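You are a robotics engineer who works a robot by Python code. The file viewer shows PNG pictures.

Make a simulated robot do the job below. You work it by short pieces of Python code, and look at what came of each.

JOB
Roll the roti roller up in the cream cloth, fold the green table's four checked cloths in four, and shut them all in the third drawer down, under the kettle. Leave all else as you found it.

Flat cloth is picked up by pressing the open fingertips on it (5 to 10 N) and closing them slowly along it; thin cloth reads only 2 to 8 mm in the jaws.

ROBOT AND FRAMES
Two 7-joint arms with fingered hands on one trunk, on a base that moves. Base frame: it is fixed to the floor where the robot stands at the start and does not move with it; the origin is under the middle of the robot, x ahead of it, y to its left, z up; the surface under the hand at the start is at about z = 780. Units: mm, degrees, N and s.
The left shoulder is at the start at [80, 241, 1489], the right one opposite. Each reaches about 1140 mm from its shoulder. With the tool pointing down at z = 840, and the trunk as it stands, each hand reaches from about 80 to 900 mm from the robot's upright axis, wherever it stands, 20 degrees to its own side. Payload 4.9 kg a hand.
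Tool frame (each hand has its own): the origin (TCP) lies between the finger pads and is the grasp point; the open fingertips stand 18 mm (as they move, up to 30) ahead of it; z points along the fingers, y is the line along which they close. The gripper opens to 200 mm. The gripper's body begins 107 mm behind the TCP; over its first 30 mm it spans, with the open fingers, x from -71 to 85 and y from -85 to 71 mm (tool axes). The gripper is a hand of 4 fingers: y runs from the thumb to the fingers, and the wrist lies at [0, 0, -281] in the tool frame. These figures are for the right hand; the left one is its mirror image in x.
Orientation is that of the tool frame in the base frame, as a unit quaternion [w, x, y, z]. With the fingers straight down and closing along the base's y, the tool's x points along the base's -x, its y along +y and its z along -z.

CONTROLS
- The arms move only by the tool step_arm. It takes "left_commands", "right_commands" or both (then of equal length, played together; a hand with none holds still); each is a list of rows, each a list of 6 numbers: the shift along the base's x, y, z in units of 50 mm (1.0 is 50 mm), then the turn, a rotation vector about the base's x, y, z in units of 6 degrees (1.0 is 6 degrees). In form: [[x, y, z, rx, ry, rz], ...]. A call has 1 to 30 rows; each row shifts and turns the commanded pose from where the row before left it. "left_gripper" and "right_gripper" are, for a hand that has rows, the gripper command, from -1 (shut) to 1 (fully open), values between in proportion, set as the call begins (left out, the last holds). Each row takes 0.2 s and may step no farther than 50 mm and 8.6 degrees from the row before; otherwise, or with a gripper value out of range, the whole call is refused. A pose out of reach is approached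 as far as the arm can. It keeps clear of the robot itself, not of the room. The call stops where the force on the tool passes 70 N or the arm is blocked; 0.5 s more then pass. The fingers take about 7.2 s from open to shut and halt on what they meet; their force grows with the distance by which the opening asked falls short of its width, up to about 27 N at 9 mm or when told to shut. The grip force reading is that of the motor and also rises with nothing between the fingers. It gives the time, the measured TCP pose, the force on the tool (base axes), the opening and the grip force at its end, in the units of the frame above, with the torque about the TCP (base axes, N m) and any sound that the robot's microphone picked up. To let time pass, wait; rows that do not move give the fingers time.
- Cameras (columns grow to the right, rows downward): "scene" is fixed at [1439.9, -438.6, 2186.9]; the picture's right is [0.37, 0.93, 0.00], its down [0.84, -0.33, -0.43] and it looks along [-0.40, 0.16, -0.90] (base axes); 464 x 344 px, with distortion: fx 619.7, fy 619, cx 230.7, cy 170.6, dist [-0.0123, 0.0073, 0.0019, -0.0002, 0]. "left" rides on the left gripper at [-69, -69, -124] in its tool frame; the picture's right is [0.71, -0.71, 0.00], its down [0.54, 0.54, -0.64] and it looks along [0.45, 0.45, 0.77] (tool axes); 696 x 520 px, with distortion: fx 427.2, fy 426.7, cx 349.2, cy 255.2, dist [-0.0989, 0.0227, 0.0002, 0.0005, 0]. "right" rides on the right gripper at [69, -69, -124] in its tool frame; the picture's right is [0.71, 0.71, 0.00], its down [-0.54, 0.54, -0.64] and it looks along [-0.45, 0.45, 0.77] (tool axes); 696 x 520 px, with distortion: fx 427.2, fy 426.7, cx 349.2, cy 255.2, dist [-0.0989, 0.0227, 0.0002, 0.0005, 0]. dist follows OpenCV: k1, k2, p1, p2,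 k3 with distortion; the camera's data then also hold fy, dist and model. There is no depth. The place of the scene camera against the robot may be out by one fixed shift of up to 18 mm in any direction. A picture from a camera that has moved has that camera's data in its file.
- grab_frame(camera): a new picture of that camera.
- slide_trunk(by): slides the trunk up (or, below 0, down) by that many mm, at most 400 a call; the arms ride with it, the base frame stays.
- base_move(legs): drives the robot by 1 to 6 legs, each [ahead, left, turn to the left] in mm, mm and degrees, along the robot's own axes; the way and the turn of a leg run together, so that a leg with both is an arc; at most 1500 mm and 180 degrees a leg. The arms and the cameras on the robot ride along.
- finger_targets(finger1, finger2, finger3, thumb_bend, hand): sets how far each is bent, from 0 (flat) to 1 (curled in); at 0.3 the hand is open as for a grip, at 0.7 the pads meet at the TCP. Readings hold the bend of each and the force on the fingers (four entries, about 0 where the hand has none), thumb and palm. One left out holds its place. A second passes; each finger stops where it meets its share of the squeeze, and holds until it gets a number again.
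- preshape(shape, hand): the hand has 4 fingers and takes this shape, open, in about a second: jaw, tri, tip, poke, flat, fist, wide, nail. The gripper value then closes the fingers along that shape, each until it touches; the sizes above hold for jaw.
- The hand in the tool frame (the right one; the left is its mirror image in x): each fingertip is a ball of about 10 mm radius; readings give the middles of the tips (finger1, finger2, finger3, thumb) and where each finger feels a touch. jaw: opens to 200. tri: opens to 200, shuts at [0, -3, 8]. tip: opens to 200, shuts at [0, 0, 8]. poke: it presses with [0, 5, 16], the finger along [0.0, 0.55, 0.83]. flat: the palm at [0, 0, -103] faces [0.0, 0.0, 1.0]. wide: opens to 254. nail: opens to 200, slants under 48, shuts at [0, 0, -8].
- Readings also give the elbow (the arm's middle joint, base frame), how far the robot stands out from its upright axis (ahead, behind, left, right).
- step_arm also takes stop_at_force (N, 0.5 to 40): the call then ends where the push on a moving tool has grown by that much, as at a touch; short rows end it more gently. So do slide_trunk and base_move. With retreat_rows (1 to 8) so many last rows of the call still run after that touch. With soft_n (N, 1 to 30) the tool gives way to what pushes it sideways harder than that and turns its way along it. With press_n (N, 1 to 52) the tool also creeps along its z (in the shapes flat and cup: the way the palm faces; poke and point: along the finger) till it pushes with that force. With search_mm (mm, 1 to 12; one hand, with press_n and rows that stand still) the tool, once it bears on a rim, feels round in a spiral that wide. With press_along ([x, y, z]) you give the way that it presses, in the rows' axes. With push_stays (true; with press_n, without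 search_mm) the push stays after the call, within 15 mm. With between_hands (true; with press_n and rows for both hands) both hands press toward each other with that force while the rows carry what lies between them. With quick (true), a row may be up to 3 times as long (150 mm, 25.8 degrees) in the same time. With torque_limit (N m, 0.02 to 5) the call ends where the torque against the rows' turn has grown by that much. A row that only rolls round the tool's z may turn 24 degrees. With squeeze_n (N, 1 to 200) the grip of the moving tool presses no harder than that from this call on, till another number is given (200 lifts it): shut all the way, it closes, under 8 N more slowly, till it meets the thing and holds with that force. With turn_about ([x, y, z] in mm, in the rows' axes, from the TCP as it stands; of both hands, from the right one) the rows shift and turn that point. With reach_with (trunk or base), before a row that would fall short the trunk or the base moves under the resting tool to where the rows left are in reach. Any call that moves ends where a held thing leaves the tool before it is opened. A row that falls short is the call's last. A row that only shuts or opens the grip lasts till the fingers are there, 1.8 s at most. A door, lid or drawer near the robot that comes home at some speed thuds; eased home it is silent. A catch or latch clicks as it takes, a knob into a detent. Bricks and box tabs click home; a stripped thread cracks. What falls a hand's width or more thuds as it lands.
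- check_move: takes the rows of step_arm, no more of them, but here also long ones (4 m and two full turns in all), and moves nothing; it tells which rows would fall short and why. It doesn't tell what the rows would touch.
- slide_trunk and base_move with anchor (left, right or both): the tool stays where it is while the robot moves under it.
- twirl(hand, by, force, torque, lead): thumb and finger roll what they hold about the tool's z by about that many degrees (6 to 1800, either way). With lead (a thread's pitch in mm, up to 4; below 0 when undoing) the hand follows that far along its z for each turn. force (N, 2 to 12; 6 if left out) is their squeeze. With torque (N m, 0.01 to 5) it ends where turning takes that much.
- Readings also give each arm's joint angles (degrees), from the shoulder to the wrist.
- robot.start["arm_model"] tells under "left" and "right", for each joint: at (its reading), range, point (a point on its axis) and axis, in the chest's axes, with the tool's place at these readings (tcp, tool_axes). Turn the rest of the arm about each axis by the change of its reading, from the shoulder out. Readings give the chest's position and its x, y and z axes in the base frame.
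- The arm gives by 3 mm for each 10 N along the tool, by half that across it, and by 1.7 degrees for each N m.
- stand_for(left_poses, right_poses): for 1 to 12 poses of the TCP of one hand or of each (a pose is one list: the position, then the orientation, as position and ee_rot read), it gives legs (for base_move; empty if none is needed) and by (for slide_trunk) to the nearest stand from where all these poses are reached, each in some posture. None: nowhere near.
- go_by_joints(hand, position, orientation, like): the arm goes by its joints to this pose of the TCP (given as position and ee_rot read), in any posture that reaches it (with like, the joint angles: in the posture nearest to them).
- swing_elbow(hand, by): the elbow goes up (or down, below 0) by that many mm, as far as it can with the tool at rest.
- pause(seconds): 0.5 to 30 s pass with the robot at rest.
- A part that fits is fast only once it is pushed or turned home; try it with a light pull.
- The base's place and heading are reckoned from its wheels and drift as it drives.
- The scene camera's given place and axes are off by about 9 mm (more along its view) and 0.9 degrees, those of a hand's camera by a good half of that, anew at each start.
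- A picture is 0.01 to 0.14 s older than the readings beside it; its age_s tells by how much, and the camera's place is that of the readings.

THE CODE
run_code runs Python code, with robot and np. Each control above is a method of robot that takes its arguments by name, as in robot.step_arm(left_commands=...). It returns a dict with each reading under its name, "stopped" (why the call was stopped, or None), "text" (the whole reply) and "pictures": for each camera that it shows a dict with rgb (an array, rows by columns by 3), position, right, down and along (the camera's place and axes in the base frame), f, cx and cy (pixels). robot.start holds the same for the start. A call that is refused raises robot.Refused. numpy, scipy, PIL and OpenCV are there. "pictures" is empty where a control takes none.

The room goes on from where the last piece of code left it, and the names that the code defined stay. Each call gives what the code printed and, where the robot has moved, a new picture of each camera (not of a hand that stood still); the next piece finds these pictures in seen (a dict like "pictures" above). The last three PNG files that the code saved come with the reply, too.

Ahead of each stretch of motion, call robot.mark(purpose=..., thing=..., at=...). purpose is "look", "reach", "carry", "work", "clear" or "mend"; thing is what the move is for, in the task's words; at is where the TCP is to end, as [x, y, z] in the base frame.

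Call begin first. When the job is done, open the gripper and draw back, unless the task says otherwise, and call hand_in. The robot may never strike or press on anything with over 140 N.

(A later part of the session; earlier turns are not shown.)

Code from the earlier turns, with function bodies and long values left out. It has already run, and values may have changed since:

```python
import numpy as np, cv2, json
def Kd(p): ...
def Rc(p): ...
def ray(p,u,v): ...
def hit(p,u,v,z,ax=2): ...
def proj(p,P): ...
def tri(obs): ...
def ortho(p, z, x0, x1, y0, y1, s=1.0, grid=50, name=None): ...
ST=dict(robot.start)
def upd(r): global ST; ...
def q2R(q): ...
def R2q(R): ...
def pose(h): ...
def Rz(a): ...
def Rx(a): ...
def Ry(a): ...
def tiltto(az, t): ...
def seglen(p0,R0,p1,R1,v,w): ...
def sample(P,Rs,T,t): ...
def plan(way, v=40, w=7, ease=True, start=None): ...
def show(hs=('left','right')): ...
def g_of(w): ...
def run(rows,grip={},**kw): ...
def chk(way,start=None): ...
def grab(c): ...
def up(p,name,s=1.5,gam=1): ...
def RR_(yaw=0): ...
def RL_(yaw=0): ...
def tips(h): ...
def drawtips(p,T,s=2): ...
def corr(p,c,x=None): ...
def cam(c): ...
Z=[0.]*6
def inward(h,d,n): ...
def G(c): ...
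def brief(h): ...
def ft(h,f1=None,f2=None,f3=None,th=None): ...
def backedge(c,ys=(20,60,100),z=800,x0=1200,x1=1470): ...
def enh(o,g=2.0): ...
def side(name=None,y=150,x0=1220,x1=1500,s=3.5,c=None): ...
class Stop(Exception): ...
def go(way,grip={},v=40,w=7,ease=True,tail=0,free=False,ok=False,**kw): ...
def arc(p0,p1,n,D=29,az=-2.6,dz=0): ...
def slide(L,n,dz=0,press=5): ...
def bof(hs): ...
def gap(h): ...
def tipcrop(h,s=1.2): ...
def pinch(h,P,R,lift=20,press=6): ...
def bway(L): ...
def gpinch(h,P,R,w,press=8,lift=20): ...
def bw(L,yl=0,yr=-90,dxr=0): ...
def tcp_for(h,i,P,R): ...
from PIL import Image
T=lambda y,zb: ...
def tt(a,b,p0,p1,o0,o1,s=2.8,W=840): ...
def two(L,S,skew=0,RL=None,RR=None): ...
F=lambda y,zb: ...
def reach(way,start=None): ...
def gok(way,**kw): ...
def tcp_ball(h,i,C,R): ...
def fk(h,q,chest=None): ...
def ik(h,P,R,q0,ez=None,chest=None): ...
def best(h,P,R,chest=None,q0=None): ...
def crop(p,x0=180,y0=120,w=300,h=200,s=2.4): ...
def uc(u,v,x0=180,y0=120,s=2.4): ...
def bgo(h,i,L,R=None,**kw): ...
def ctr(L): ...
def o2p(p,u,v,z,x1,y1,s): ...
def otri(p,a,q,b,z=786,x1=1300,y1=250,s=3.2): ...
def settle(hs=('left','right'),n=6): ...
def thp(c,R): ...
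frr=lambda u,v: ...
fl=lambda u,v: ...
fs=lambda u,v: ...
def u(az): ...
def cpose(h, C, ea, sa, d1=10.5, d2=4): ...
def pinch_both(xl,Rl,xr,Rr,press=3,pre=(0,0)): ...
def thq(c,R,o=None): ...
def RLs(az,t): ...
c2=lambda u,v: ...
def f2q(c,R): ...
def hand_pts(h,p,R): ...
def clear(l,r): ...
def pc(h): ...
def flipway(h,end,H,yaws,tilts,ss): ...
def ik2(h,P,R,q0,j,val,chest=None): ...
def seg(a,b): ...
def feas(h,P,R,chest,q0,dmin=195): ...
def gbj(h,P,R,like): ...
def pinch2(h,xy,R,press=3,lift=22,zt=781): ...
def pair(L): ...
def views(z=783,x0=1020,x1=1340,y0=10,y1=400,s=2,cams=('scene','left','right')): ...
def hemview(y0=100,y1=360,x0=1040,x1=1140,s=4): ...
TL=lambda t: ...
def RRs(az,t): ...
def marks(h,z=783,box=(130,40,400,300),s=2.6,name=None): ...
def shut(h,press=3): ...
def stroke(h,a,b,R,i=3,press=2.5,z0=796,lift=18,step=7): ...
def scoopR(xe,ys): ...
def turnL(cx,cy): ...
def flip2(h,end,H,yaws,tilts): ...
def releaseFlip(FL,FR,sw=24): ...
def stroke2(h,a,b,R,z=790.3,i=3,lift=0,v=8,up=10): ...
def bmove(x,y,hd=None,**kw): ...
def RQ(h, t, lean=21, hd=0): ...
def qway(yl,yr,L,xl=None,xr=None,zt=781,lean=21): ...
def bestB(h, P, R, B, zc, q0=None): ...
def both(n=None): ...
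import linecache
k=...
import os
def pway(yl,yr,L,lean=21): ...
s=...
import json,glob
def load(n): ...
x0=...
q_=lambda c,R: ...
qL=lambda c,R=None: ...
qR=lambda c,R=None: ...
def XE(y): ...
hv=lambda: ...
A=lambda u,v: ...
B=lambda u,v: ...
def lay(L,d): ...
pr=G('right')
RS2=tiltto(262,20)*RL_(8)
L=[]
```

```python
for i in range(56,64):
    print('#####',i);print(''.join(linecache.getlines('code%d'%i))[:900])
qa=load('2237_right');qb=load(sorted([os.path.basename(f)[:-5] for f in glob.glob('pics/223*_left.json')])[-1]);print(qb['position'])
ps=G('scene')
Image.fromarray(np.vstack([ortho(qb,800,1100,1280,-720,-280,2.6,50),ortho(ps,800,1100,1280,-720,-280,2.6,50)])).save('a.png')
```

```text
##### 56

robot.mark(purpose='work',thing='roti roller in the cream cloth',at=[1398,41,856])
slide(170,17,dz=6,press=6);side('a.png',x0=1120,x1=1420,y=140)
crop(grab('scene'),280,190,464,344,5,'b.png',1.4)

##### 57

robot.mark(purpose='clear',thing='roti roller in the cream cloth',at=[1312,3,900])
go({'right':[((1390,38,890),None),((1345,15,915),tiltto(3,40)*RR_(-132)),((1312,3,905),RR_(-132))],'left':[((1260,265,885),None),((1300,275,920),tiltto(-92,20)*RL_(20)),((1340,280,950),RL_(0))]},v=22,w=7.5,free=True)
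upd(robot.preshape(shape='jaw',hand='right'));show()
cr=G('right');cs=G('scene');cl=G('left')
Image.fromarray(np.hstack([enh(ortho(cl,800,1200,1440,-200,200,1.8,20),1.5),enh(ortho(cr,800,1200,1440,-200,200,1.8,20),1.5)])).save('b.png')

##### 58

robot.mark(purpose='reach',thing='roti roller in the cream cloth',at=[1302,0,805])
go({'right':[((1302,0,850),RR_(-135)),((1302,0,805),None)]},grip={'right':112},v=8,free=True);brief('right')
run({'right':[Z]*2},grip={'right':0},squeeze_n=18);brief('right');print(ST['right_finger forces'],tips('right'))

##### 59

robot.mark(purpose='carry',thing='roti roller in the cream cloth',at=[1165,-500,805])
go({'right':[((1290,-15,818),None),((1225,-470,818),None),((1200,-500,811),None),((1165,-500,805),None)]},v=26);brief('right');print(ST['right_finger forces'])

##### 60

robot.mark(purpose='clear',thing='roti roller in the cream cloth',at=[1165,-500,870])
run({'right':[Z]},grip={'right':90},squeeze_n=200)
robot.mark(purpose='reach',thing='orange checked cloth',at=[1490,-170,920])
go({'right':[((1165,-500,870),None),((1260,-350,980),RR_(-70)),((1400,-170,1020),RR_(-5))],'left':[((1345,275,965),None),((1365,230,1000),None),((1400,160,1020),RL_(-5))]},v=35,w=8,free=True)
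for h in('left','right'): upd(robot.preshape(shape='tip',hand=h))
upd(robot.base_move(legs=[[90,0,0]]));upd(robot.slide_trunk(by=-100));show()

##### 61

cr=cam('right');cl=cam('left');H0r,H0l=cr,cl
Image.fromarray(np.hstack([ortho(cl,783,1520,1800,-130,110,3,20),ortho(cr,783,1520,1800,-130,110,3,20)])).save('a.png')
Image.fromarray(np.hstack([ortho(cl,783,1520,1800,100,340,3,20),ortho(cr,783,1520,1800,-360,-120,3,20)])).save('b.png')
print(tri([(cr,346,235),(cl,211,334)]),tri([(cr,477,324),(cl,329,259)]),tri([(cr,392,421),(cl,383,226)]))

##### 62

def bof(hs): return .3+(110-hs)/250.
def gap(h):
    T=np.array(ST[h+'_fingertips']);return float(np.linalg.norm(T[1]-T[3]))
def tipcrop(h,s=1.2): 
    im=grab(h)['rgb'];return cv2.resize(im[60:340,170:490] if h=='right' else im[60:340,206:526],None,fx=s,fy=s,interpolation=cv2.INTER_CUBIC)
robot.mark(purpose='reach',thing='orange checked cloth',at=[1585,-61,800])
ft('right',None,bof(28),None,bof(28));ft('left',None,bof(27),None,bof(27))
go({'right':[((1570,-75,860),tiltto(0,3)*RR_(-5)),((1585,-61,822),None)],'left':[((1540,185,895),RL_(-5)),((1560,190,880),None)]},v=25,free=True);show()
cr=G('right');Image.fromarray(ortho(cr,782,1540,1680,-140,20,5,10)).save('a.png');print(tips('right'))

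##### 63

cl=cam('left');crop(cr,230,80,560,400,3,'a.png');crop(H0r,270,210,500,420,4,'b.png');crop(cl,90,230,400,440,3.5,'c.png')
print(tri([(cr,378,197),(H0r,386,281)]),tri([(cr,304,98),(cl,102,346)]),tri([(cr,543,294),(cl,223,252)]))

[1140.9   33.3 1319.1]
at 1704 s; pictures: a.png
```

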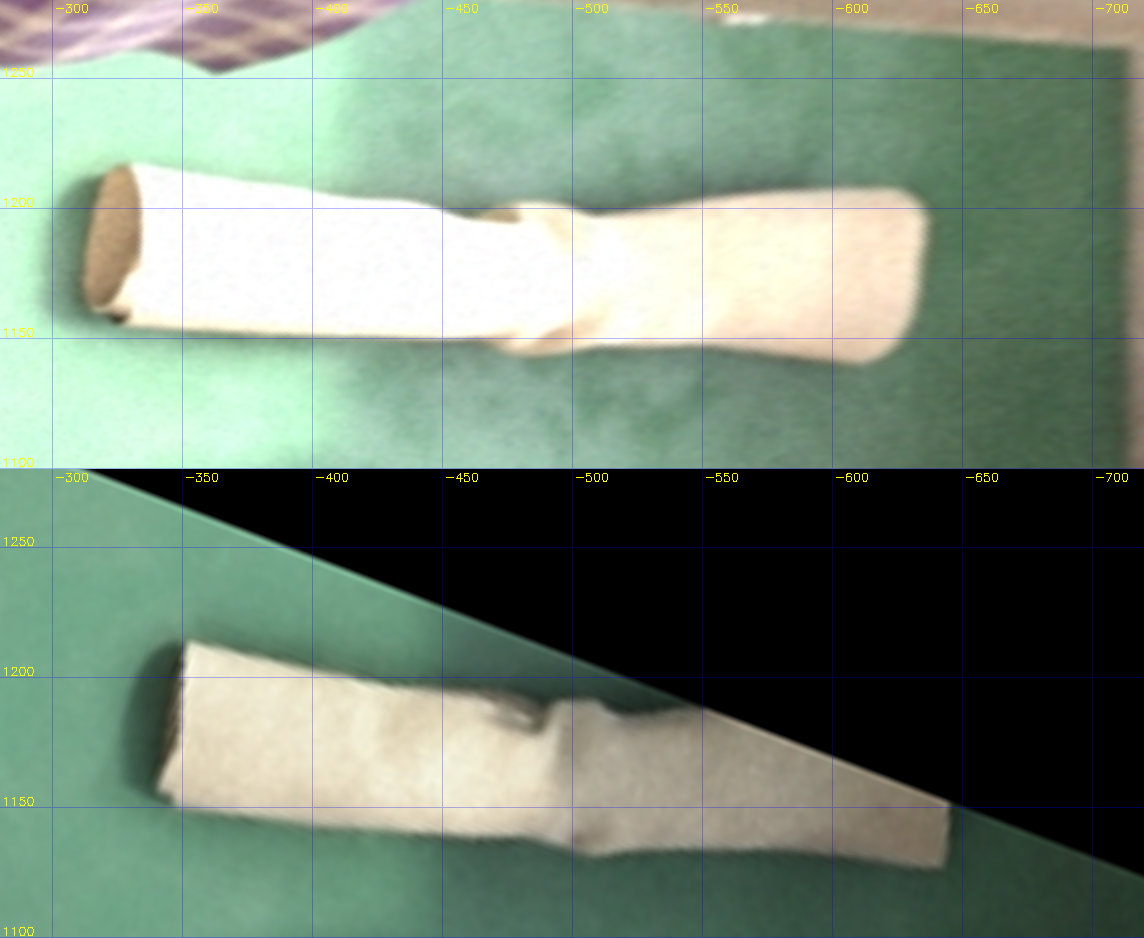

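```python
robot.mark(purpose='reach',thing='roti roller in the cream cloth',at=[1174,-478,805])
RG=RR_(-47)
W={'right':[((1130,-360,925),RR_(-28)),((1172,-476,900),RG)],'left':[((1090,30,960),tiltto(0,10)*RL_(-15)),((1090,90,1060),tiltto(0,25)*RL_(-35))]}
gok(W,v=32,w=8)
upd(robot.preshape(shape='jaw',hand='right'));brief('right')
pr=G('right');Image.fromarray(ortho(pr,800,1090,1270,-680,-280,3,25)).save('r.png');print(ST['right_joint angles'],ST['right_elbow'])
```

```text
left hand would fall short: row 3 (row 3: joint 4 at its end (1 is at the shoulder); short by 6.0 mm and 1.0 degrees; the last pose is in reach with the trunk moved by 50.0 mm; with reach_with the robot looks for a place from which the rows are in reach)
left fingertips at the last pose, as now bent (base frame): [[1085.0, 104.0, 1121.0], [1101.0, 78.0, 1056.0], [1190.0, 170.0, 1118.0], [1077.0, 114.0, 1048.0]]
right fingertips at the last pose, as now bent (base frame): [[1076.0, -373.0, 910.0], [1195.0, -454.0, 892.0], [1154.0, -457.0, 957.0], [1163.0, -484.0, 894.0]]
Traceback (most recent call last):
  File "code472", line 4, in <module>
    gok(W,v=32,w=8)
    ~~~^^^^^^^^^^^^
  File "code191", line 8, in gok
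    if not reach(way): raise Stop('out of reach')
                       ^^^^^^^^^^^^^^^^^^^^^^^^^^
Stop: out of reach
at 1704 s; pictures: scene
```

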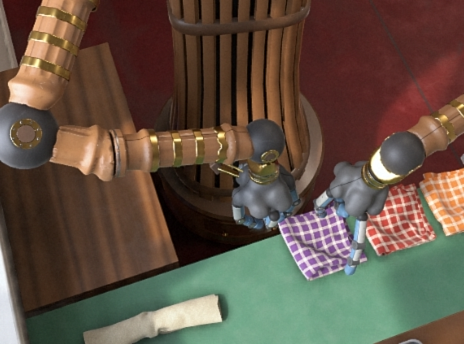

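```python
W={'right':[((1130,-360,925),RR_(-28)),((1172,-476,900),RG)],'left':[((1105,20,940),tiltto(0,10)*RL_(-15)),((1150,70,1000),tiltto(0,25)*RL_(-30))]}
gok(W,v=32,w=8)
upd(robot.preshape(shape='jaw',hand='right'));brief('right')
pr=G('right');Image.fromarray(ortho(pr,800,1090,1270,-680,-280,3,25)).save('r.png');print(ST['right_joint angles'],ST['right_elbow'],ST['left_joint angles'],ST['left_elbow'])
```

```text
right 1708.1 [1172.4, -475.1, 900.1] F [-0.9, -0.4, -0.2] w 188.3 g 0.1 b [0.29, 0.31, 0.32, 0.32] tips [[110.5, 7.7], [105.9, 9.8], [-103.6, 10.7], [-104.8, 10.0]] 
[50.2, 77.6, -109.6, 92.0, 76.6, -71.1, -8.6] [827.0, -665.0, 1325.0] [64.4, 70.2, -110.4, 136.1, 36.5, -89.8, 26.3] [964.0, 479.0, 1269.0]
at 1708 s; pictures: scene, right, left, r.png
```

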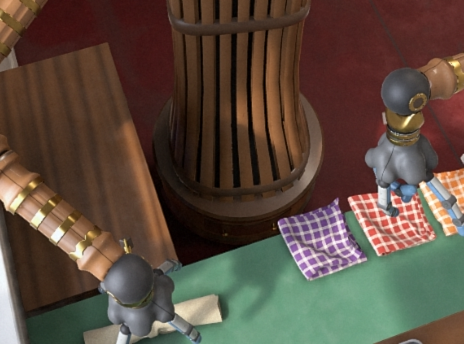

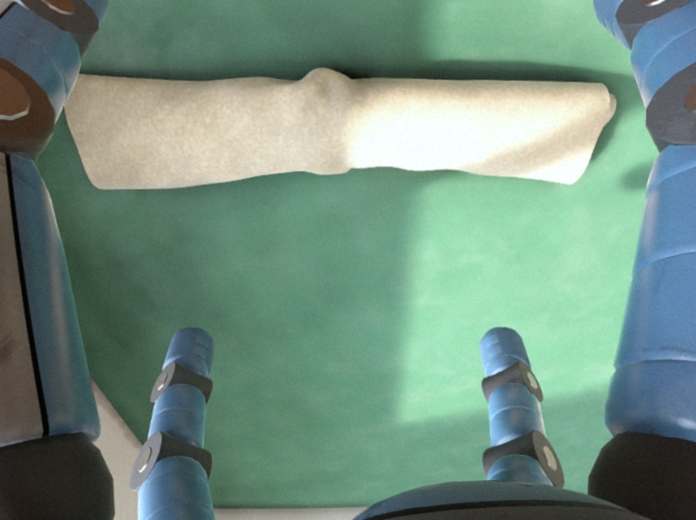

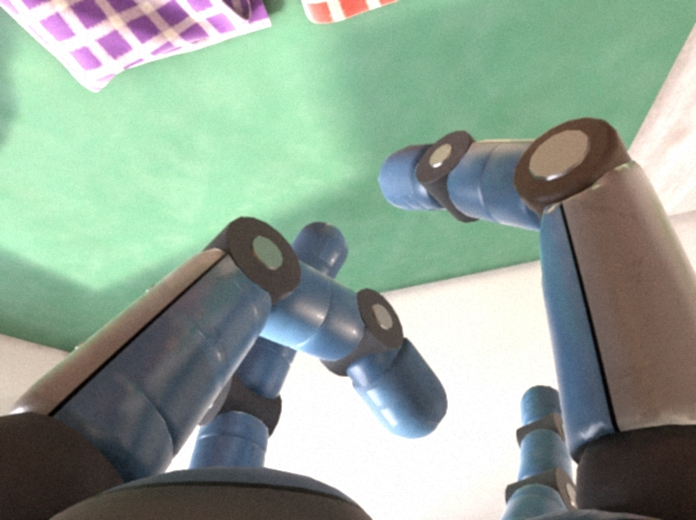

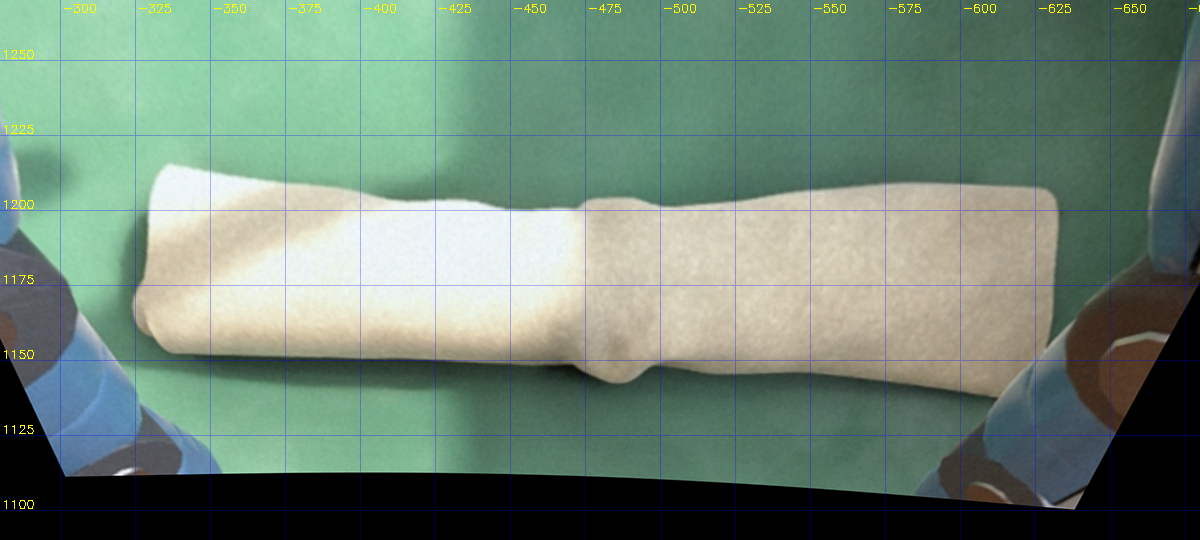

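```python
go({'right':[((1175,-480,850),RG),((1175,-480,805),None)]},grip={'right':116},v=8,free=True);brief('right')
run({'right':[Z]*2},grip={'right':0},squeeze_n=18);brief('right');print(ST['right_finger forces'],tips('right').round())
robot.mark(purpose='carry',thing='roti roller in the cream cloth',at=[1150,-330,950])
gok({'right':[((1175,-478,850),None),((1165,-420,900),None)]},v=16);brief('right');print(ST['right_finger forces'])
p=G('scene');Image.fromarray(crop(p,40,220,240,124,6)).save('s.png')
```

```text
right 1711.4 [1175.0, -480.1, 805.0] F [-0.3, 0.3, 1.3] w 115.6 g 0.0 b [0.47, 0.47, 0.47, 0.47] tips [[66.8, 8.0], [67.8, 7.5], [-68.2, 7.8], [-67.2, 8.0]] 
right 1714.7 [1175.0, -480.1, 804.9] F [-0.3, 0.2, 1.3] w 49.0 g 18.0 b [0.64, 0.61, 0.6, 0.61] tips [[26.4, 6.7], [34.2, 6.7], [-35.9, 6.8], [-31.1, 6.9]] 
[0.7, 0.2, 0.3, 0.0, 0.7, 0.0] [[1151. -467.  798.]
 [1204. -461.  798.]
 [1206. -500.  798.]
 [1152. -501.  798.]]
right 1717.0 [1164.8, -420.4, 900.2] F [-1.4, -1.9, -1.4] w 48.6 g 17.8 b [0.64, 0.61, 0.6, 0.61] tips [[26.4, 6.7], [34.2, 6.7], [-36.5, 5.9], [-29.9, 6.6]] 
[0.5, 0.3, 0.2, 0.0, 0.6, 0.0]
at 1717 s; pictures: scene, right, s.png
```

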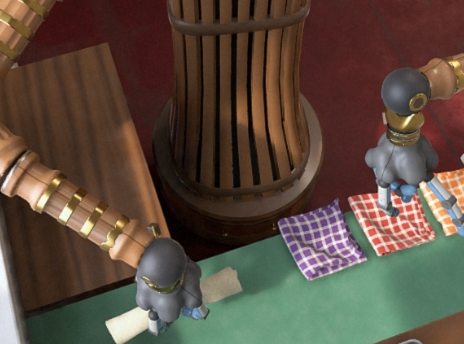

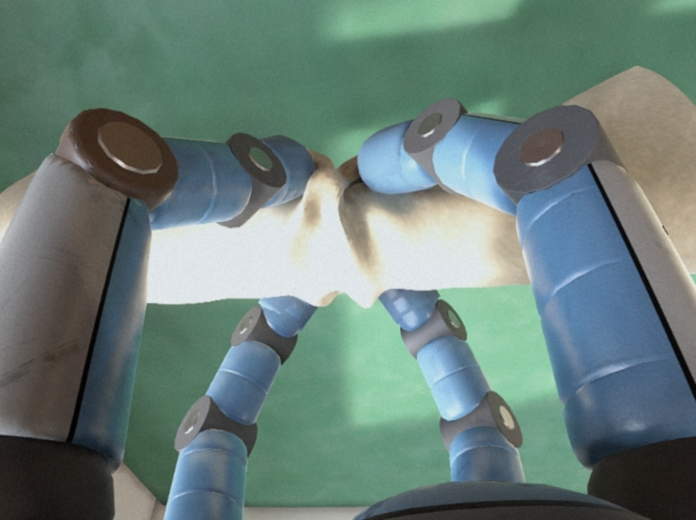

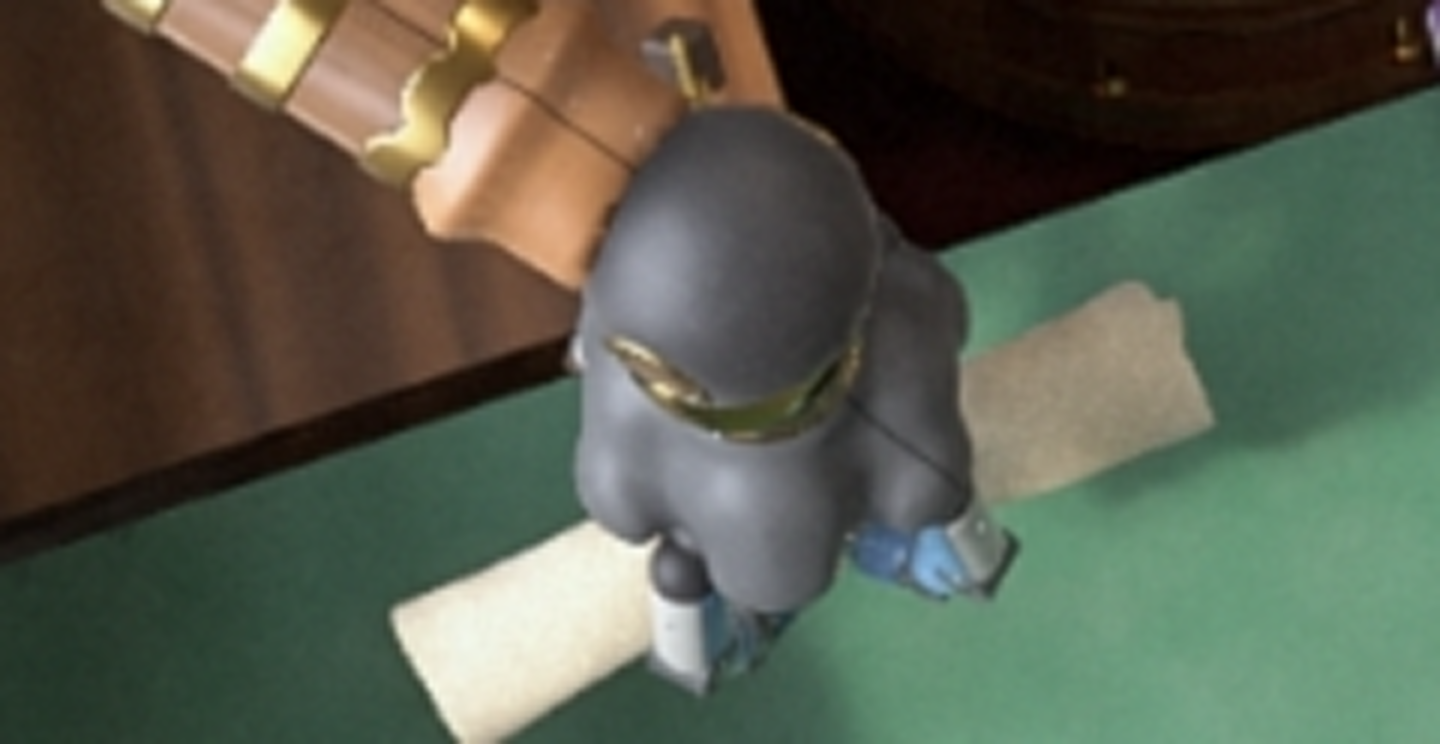

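```python
robot.mark(purpose='carry',thing='roti roller in the cream cloth',at=[-130,420,1000])
H0=Rz(-11.5);B0=np.array([557,-46,0.])
rel=lambda v:B0+H0.apply(v)
gok({'right':[(rel([590,-240,1000]),H0*RR_(-45))],'left':[(rel([660,220,1020]),H0*tiltto(0,45)*RL_(-45))]},v=25,w=7)
upd(robot.preshape(shape='tip',hand='left'));brief('right');print(ST['left_joint angles'],ST['stands out'])
r=upd(robot.base_move(legs=[[-95,250,25],[0,0,170]]));print(r['stopped'],ST['robot x, y, heading']);brief('right');brief('left')
pl=G('left');Image.fromarray(pl['rgb'][::-1,::-1]).resize((1392,1040)).save('l.png')
```

```text
right 1720.3 [1087.5, -398.4, 1000.3] F [-1.0, -1.8, -2.6] w 48.6 g 18.0 b [0.64, 0.61, 0.6, 0.61] tips [[27.1, 5.0], [34.2, 6.7], [-36.5, 5.9], [-29.9, 6.6]] 
[66.8, 65.7, -111.5, 131.0, 15.1, -75.7, 28.9] [740.0, 300.0, 680.0, 660.0]
None [451.4, 200.7, 179.3]
right 1729.1 [-131.2, 446.2, 1000.1] F [0.7, 0.4, -1.2] w 48.2 g 18.1 b [0.64, 0.62, 0.61, 0.61] tips [[26.0, 4.4], [31.7, 6.0], [-33.9, 6.2], [-29.9, 6.6]] 
left 1729.1 [-208.3, -12.4, 1020.0] F [-1.2, 0.4, -0.1] w 199.1 g 0.0 b [0.0, 0.3, 0.0, 0.3] tips [[-146.3, -12.5], [109.9, 8.7], [145.8, -12.9], [-110.0, 8.1]]
at 1730 s; pictures: scene, right, left, l.png
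```

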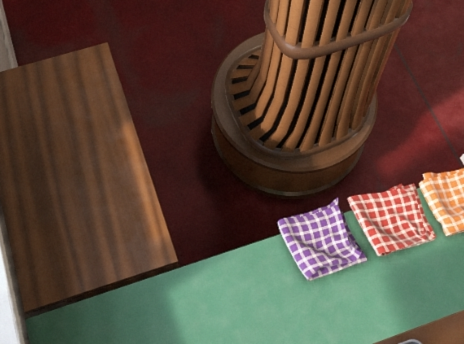

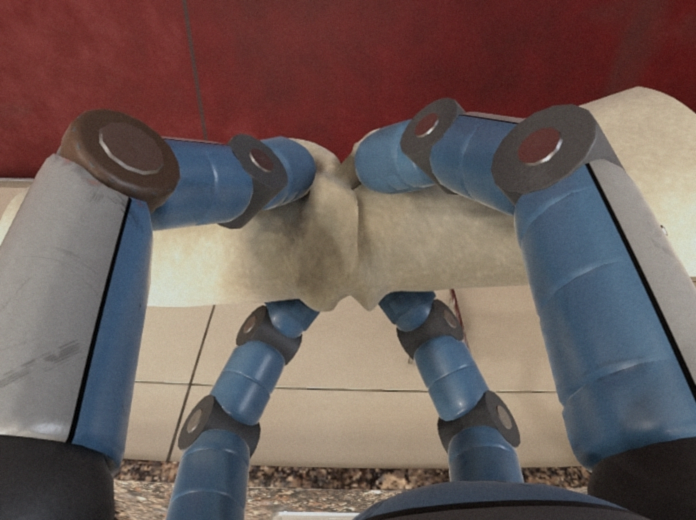

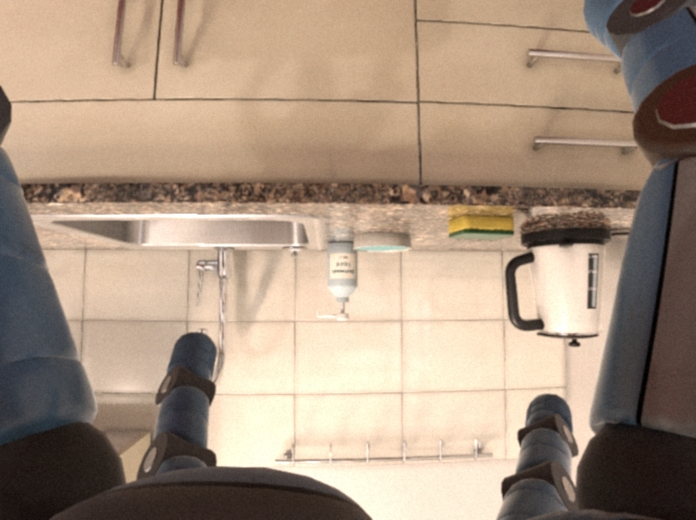

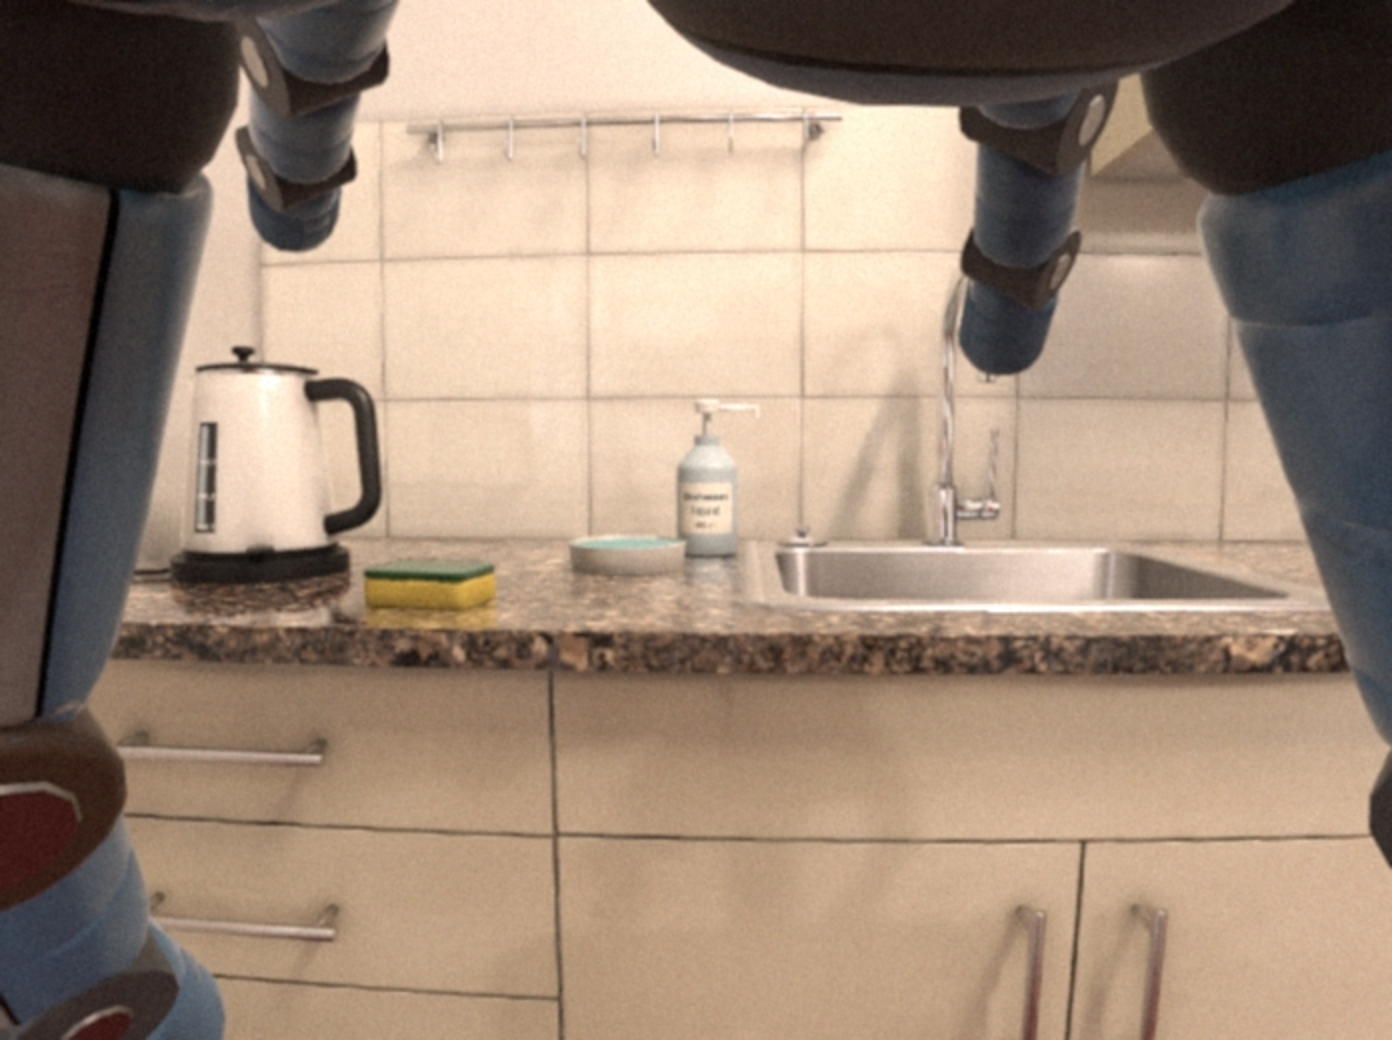

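```python
pr=G('right');K0l,K0r=pl,pr
from scipy.optimize import least_squares
# door-top gap line and counter's lower edge seen in both cameras
for X in (-620,-650,-680,-710,-740):
    print(X,hit(pl,60,101,X,ax=0).round(),hit(pl,380,102,X,ax=0).round(),hit(pr,520,390,X,ax=0).round(),hit(pr,150,383,X,ax=0).round(),'| handle',hit(pl,120,64,X+30,ax=0).round(),hit(pr,412,362,X+30,ax=0).round())
print(pl['position'],pr['position'])
Image.fromarray(pr['rgb'][::-1,::-1]).resize((1392,1040)).save('r.png')
```

```text
-620 [-620.  419.  753.] [-620.  -52.  771.] [-620.  191.  768.] [-620.  777.  747.] | handle [-590.  311.  717.] [-590.  357.  731.]
-650 [-650.  442.  738.] [-650.  -54.  757.] [-650.  178.  750.] [-650.  794.  727.] | handle [-620.  329.  699.] [-620.  353.  710.]
-680 [-680.  465.  723.] [-680.  -56.  742.] [-680.  165.  732.] [-680.  811.  708.] | handle [-650.  347.  681.] [-650.  348.  689.]
-710 [-710.  488.  707.] [-710.  -58.  728.] [-710.  152.  713.] [-710.  828.  688.] | handle [-680.  365.  663.] [-680.  343.  667.]
-740 [-740.  511.  692.] [-740.  -60.  714.] [-740.  139.  695.] [-740.  845.  669.] | handle [-710.  383.  645.] [-710.  339.  646.]
[ -52.4  -13.6 1040.2] [ -36.8  444.4 1123.3]
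at 1730 s; pictures: r.png
```

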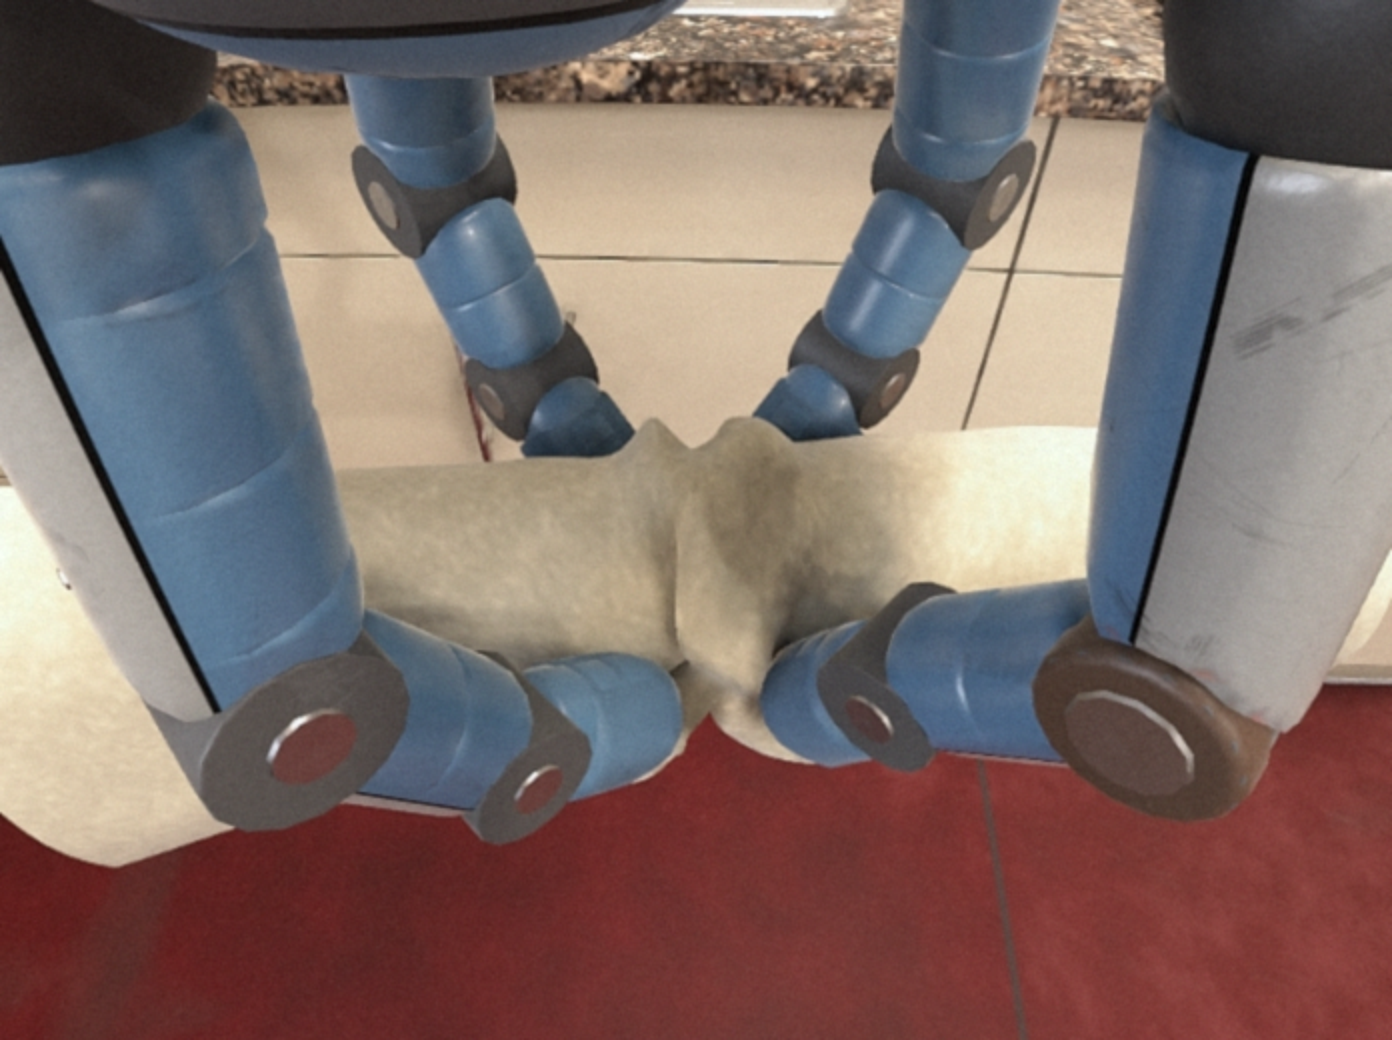

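```python
def hitP(p,u,v,x0,k,off=0):
    r=ray(p,u,v);o=np.array(p['position'],float);t=(x0+off+k*o[1]-o[0])/(r[0]-k*r[1]);return o+t*r
def darkrow(p,u,v):
    g=p['rgb'][v-4:v+5,u-2:u+3].astype(float).mean((1,2));w=np.maximum(0,np.median(g)-g-3);return v-4+(w*np.arange(9)).sum()/w.sum()
obs=[(pl,u,darkrow(pl,u,101)) for u in (30,80,200,260,330,400,460,520,580)]+[(pr,u,darkrow(pr,u,v)) for u,v in ((145,382),(180,384),(290,389),(350,390),(400,391),(510,392),(545,392))]
s=least_squares(lambda a:[hitP(p,u,v,a[0],a[1])[2]-a[2] for p,u,v in obs],[-700,.05,720]);print(s.x,s.fun.round(1))
x0,k,zl=s.x
def front(p,x0,k,y0,y1,z0,z1,s=1.,off=0,grid=50):
    ys=np.arange(y0,y1,1/s);zs=np.arange(z1,z0,-1/s);Y,Zz=np.meshgrid(ys,zs);P_=np.stack([x0+off+k*Y,Y,Zz],-1).reshape(-1,3)
    C=(P_-p['position'])@Rc(p).T;K,d=Kd(p);a=C[:,0]/C[:,2];b=C[:,1]/C[:,2];r2=a*a+b*b;kk=1+d[0]*r2+d[1]*r2*r2
    U=K[0,0]*a*kk+K[0,2];V=K[1,1]*b*kk+K[1,2];bad=(C[:,2]<=0)|(r2>2);U[bad]=-9
    o=cv2.remap(np.ascontiguousarray(p['rgb']),U.reshape(Y.shape).astype('f4'),V.reshape(Y.shape).astype('f4'),cv2.INTER_CUBIC);g=o.copy()
    for y in np.arange(np.ceil(y0/grid)*grid,y1,grid): c=int((y-y0)*s);cv2.line(g,(c,0),(c,o.shape[0]),(0,0,255),1)
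    for z in np.arange(np.ceil(z0/grid)*grid,z1,grid): c=int((z1-z)*s);cv2.line(g,(0,c),(o.shape[1],c),(0,0,255),1)
    o=cv2.addWeighted(o,.75,g,.25,0)
    for y in np.arange(np.ceil(y0/grid)*grid,y1,grid): cv2.putText(o,str(int(y)),(int((y-y0)*s)+2,12),0,.4,(255,255,0),1)
    for z in np.arange(np.ceil(z0/grid)*grid,z1,grid): cv2.putText(o,str(int(z)),(2,int((z1-z)*s)-2),0,.4,(255,255,0),1)
    return o
Image.fromarray(front(pl,x0,k,-700,500,450,1050,1.3)).save('l.png')
print(hit(pl,565,250,1250*-1,ax=0))
```

```text
code477:4: RuntimeWarning: invalid value encountered in scalar divide
  g=p['rgb'][v-4:v+5,u-2:u+3].astype(float).mean((1,2));w=np.maximum(0,np.median(g)-g-3);return v-4+(w*np.arange(9)).sum()/w.sum()
Traceback (most recent call last):
  File "code477", line 6, in <module>
    s=least_squares(lambda a:[hitP(p,u,v,a[0],a[1])[2]-a[2] for p,u,v in obs],[-700,.05,720]);print(s.x,s.fun.round(1))
ValueError: Residuals are not finite in the initial point.
at 1730 s; pictures: none, as the robot has not moved
```

```python
obs=[o for o in obs if np.isfinite(o[2])]
s=least_squares(lambda a:[hitP(p,u,v,a[0],a[1])[2]-a[2] for p,u,v in obs],[-700,.05,720],loss='soft_l1');print(s.x,s.fun.round(1))
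x0,k,zl=s.x
def front(p,x0,k,y0,y1,z0,z1,s=1.,off=0,grid=50):
    ys=np.arange(y0,y1,1/s);zs=np.arange(z1,z0,-1/s);Y,Zz=np.meshgrid(ys,zs);P_=np.stack([x0+off+k*Y,Y,Zz],-1).reshape(-1,3)
    C=(P_-p['position'])@Rc(p).T;K,d=Kd(p);a=C[:,0]/C[:,2];b=C[:,1]/C[:,2];r2=a*a+b*b;kk=1+d[0]*r2+d[1]*r2*r2
    U=K[0,0]*a*kk+K[0,2];V=K[1,1]*b*kk+K[1,2];bad=(C[:,2]<=0)|(r2>2);U[bad]=-9
    o=cv2.remap(np.ascontiguousarray(p['rgb']),U.reshape(Y.shape).astype('f4'),V.reshape(Y.shape).astype('f4'),cv2.INTER_CUBIC);g=o.copy()
    for y in np.arange(np.ceil(y0/grid)*grid,y1,grid): c=int((y-y0)*s);cv2.line(g,(c,0),(c,o.shape[0]),(0,0,255),1)
    for z in np.arange(np.ceil(z0/grid)*grid,z1,grid): c=int((z1-z)*s);cv2.line(g,(0,c),(o.shape[1],c),(0,0,255),1)
    o=cv2.addWeighted(o,.75,g,.25,0)
    for y in np.arange(np.ceil(y0/grid)*grid,y1,grid): cv2.putText(o,str(int(y)),(int((y-y0)*s)+2,12),0,.4,(255,255,0),1)
    for z in np.arange(np.ceil(z0/grid)*grid,z1,grid): cv2.putText(o,str(int(z)),(2,int((z1-z)*s)-2),0,.4,(255,255,0),1)
    return o
Image.fromarray(front(pl,x0,k,-700,500,450,1050,1.3)).save('l.png')
print('corner of the tiled wall',hitP(pl,565,300,x0,k,-580))
```

```text
[-710.5    0.1  723.5] [-0.6 -0.2 -0.1  0.8  0.9  1.2 -0.4 -1.5 -0.1  0.2  0.   0.  -0.1  0.1 -0. ]
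corner of the tiled wall [-1338.   -657.6  1060.6]
at 1730 s; pictures: l.png
```

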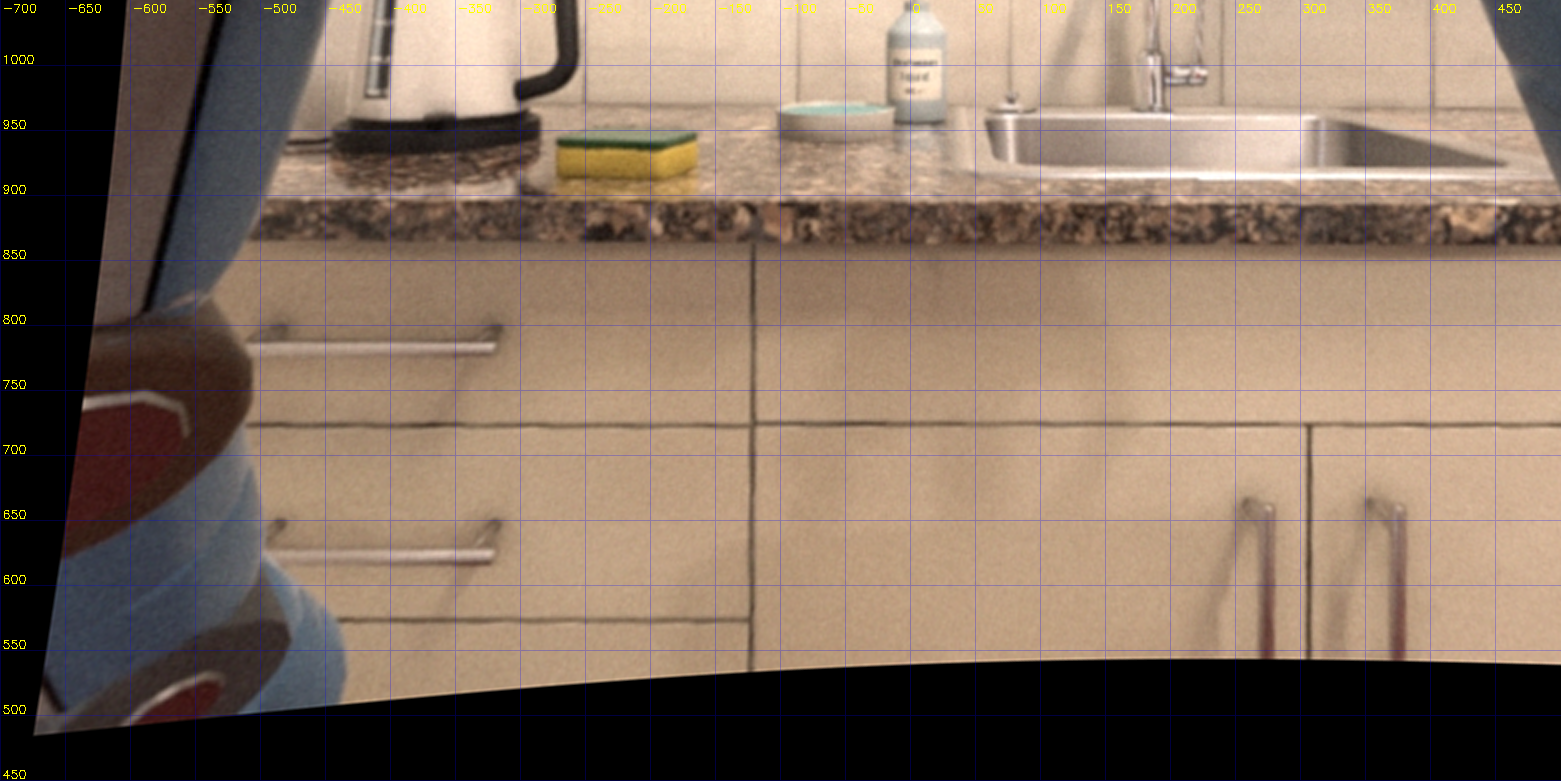

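```python
print(k, hit(load('1031_left'),169,400,-760,ax=1), hit(load('1031_left'),135,420,-760,ax=1),hit(load('1031_left'),190,365,-760,ax=1),hit(load('1031_left'),258,402,-760,ax=1))
class DF:  # drawer frame: u out of the front, v to the right
    O=np.array([x0+k*-401,-401.,0]);a=-np.degrees(np.arctan(k))
def D(u_,v,z=0): return DF.O+Rz(DF.a).apply([u_,v,z])
def Di(P): return Rz(-DF.a).apply(np.array(P,float)-DF.O)
def DR(R): return Rz(DF.a+180)*R     # a hand pose as seen by a robot that faces the drawer
def arm(h,P,R,B,zc,q0=None):
    # B=(u,v,turn toward the wall)
    b=D(B[0],B[1]);hd=DF.a+180+B[2];q,m,e,err=bestB(h,P,R,(b[0],b[1],hd),zc,q0)
    H=Rz(ST['robot x, y, heading'][2]);C=np.array(ST['chest position'],float);c=np.array([b[0],b[1],zc])+Rz(hd).apply([8,0,0])
    return q,m,Di(c+(Rz(hd)*H.inv()).apply(e-C)).round(),err
RH=DR(tiltto(0,78)*RL_(-90))
for B in ((800,480,35),(780,450,30)):
    for zc in (1060,1150):
        print(B,zc)
        for u_ in (200,36,250,480): print('  ',u_,arm('left',D(u_,0,499),RH,B,zc,[40,20,-60,90,40,-40,30]))
print(ST['chest position'],fk('left',ST['left_joint angles'])[2].round())
```

```text
0.07217402848798293 [-284.5 -760.   916. ] [-556.6 -760.   896.4] [ -66.8 -760.   861.5] [ 110.3 -760.  1102.8]
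(800, 480, 35) 1060
   200 (array([  67.,   30., -105.,   87.,   20.,   -2.,    9.]), 40, array([875.,  18., 665.]), np.float64(0.0))
   36 (array([ 24.,  35., -71.,  59.,  21.,   3.,  12.]), 57, array([699.,  28., 699.]), np.float64(0.0))
   250 (array([ 46.,  -6., -42.,  93.,  69., -40., -78.]), 54, array([848., 255., 612.]), np.float64(0.0))
   480 (array([ 45., -25., -10., 109.,  75., -70., -91.]), 38, array([891., 383., 637.]), np.float64(0.0))
(800, 480, 35) 1150
   200 (array([  58.,   27., -101.,   71.,   16.,   11.,   12.]), 46, array([842.,  34., 748.]), np.float64(0.0))
   36 (array([  8.,  38., -68.,  33.,  24.,  22.,  15.]), 31, array([636.,  66., 806.]), np.float64(0.0))
   250 (array([ 52.,  -2., -50.,  77.,  88., -35., -98.]), 55, array([840., 228., 702.]), np.float64(0.0))
   480 (array([  51.,  -22.,  -12.,   94.,   78.,  -70., -104.]), 44, array([873., 363., 720.]), np.float64(0.0))
(780, 450, 30) 1060
   200 (array([ 44.,  -8., -39.,  94.,  67., -36., -76.]), 53, array([813., 233., 612.]), np.float64(0.0))
   36 (array([ 37.,  27., -74.,  71.,  18.,  -2.,   8.]), 69, array([710.,  16., 666.]), np.float64(0.0))
   250 (array([ 42., -14., -30.,  99.,  68., -43., -81.]), 48, array([833., 272., 617.]), np.float64(0.0))
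   480 (array([ 46., -31.,  -3., 113.,  78., -71., -94.]), 34, array([876., 385., 654.]), np.float64(0.0))
(780, 450, 30) 1150
   200 (array([ 53.,  -5., -48.,  79.,  87., -33., -98.]), 54, array([801., 213., 702.]), np.float64(0.0))
   36 (array([ 25.,  28., -69.,  51.,  19.,  13.,   9.]), 49, array([669.,  35., 764.]), np.float64(0.0))
   250 (array([ 52., -12., -38.,  84.,  81., -42., -99.]), 54, array([813., 258., 705.]), np.float64(0.0))
   480 (array([  51.,  -27.,   -5.,   98.,   81.,  -72., -107.]), 39, array([853., 363., 733.]), np.float64(0.0))
[449.5, 200.6, 1433.2] [[ 372.  -43. 1543.]
 [ 372.  -43. 1433.]
 [ 322. -154. 1377.]
 [ 174. -393. 1234.]
 [  94. -282. 1215.]
 [  -5.  -19. 1220.]
 [ -54.  -18. 1171.]]
at 1730 s; pictures: none, as the robot has not moved
```

```python
def back(P,R,B,zc):
    # pose to take now, so that it becomes (P,R) once the base stands at B with the chest at zc
    b=D(B[0],B[1]);hd=DF.a+180+B[2];X,Y,H=ST['robot x, y, heading'];T=Rz(H-hd)
    return np.array([X,Y,ST['chest position'][2]-zc])+T.apply(np.array(P,float)-[b[0],b[1],0]),T*R
S1=(790,460,33);Z1=1090
robot.mark(purpose='reach',thing='third drawer down, under the kettle',at=[float(v) for v in D(36,0,499).round()])
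Pp,Rp=back(D(260,0,510),RH,S1,Z1);print(Pp)
q,m,e,err=arm('left',D(260,0,510),RH,S1,Z1,[55,20,-95,90,25,-10,0]);print(q,m,e,err)
Pr,Rr=back(D(330,420,700),DR(Rz(10)*RR_(-45)),S1,Z1);print(Pr,arm('right',D(330,420,700),DR(Rz(10)*RR_(-45)),S1,Z1),ST['right_joint angles'],Di(ST['right_elbow']))
chk({'left':[(Pp,Rp)],'right':[(Pr,Rr)]})
```

```text
[-244.8  112.1  853.2]
[  79.   38. -125.   94.   94.   10.  -60.] 22 [918. -39. 722.] 0.0
[  46.5  422.7 1043.2] (array([  64.,   84., -108.,  144.,   72.,  -85.,   60.]), 3, array([ 192.,  808., 1030.]), np.float64(0.0)) [54.7, 83.3, -105.6, 116.1, 76.5, -79.1, 19.1] [ 747.8 1244.1 1370. ]
every row is in reach
left fingertips at the last pose, as now bent (base frame): [[-154.0, 227.0, 856.0], [-271.0, 130.0, 959.0], [-315.0, -16.0, 856.0], [-233.0, 104.0, 744.0]]
right fingertips at the last pose, as now bent (base frame): [[64.0, 403.0, 1038.0], [14.0, 418.0, 1037.0], [24.0, 451.0, 1037.0], [75.0, 434.0, 1036.0]]
at 1730 s; pictures: scene
```

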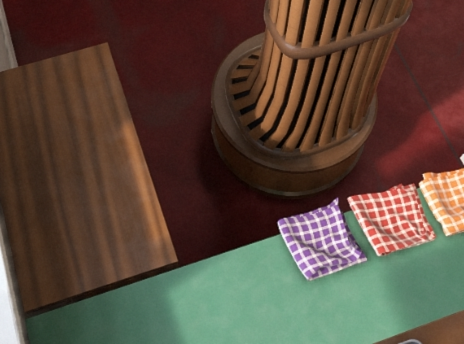

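```python
gok({'right':[(pose('right')[0]+[25,10,55],None)]},v=20)
gbj('left',Pp,Rp,[60,15,-85,92,40,-15,-20]);print(ST['stands out'])
def goB(B,first_turn=True):
    X,Y,H=ST['robot x, y, heading'];b=D(B[0],B[1]);hd=DF.a+180+B[2];t=(hd-H+180)%360-180
    d=Rz(-(H+t) if first_turn else -H).apply([b[0]-X,b[1]-Y,0]);T=[0,0,float(t)];M=[float(d[0]),float(d[1]),0]
    legs=[l for l in ([T,M] if first_turn else [M,T]) if max(abs(v) for v in l)>.7]
    r=upd(robot.base_move(legs=legs));X,Y,H=ST['robot x, y, heading'];print(r['stopped'],ST['robot x, y, heading'],Di([X,Y,0]).round(),round((H-DF.a-180+180)%360-180,1))
def elb(): print('elbows',Di(ST['left_elbow']).round(),Di(ST['right_elbow']).round(),'tcp',Di(pose('left')[0]).round(1),Di(pose('right')[0]).round(1))
X,Y,H=ST['robot x, y, heading'];e=Rz(-H).apply(np.array(ST['left_elbow'])-[X,Y,0]);print('elbow at the stand',(np.array([S1[0],S1[1],0])+Rz(180+S1[2]).apply(e)).round())
pl=G('left');Image.fromarray(pl['rgb'][::-1,::-1]).resize((1044,780)).save('l.png')
```

```text
None [87.7, 30.8, -122.6, 94.1, 46.2, 0.6, -20.2] [325.0, -246.0, 1037.0]
[780.0, 300.0, 540.0, 680.0]
elbow at the stand [ 933.   18. 1037.]
at 1735 s; pictures: scene, right, left, l.png
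```

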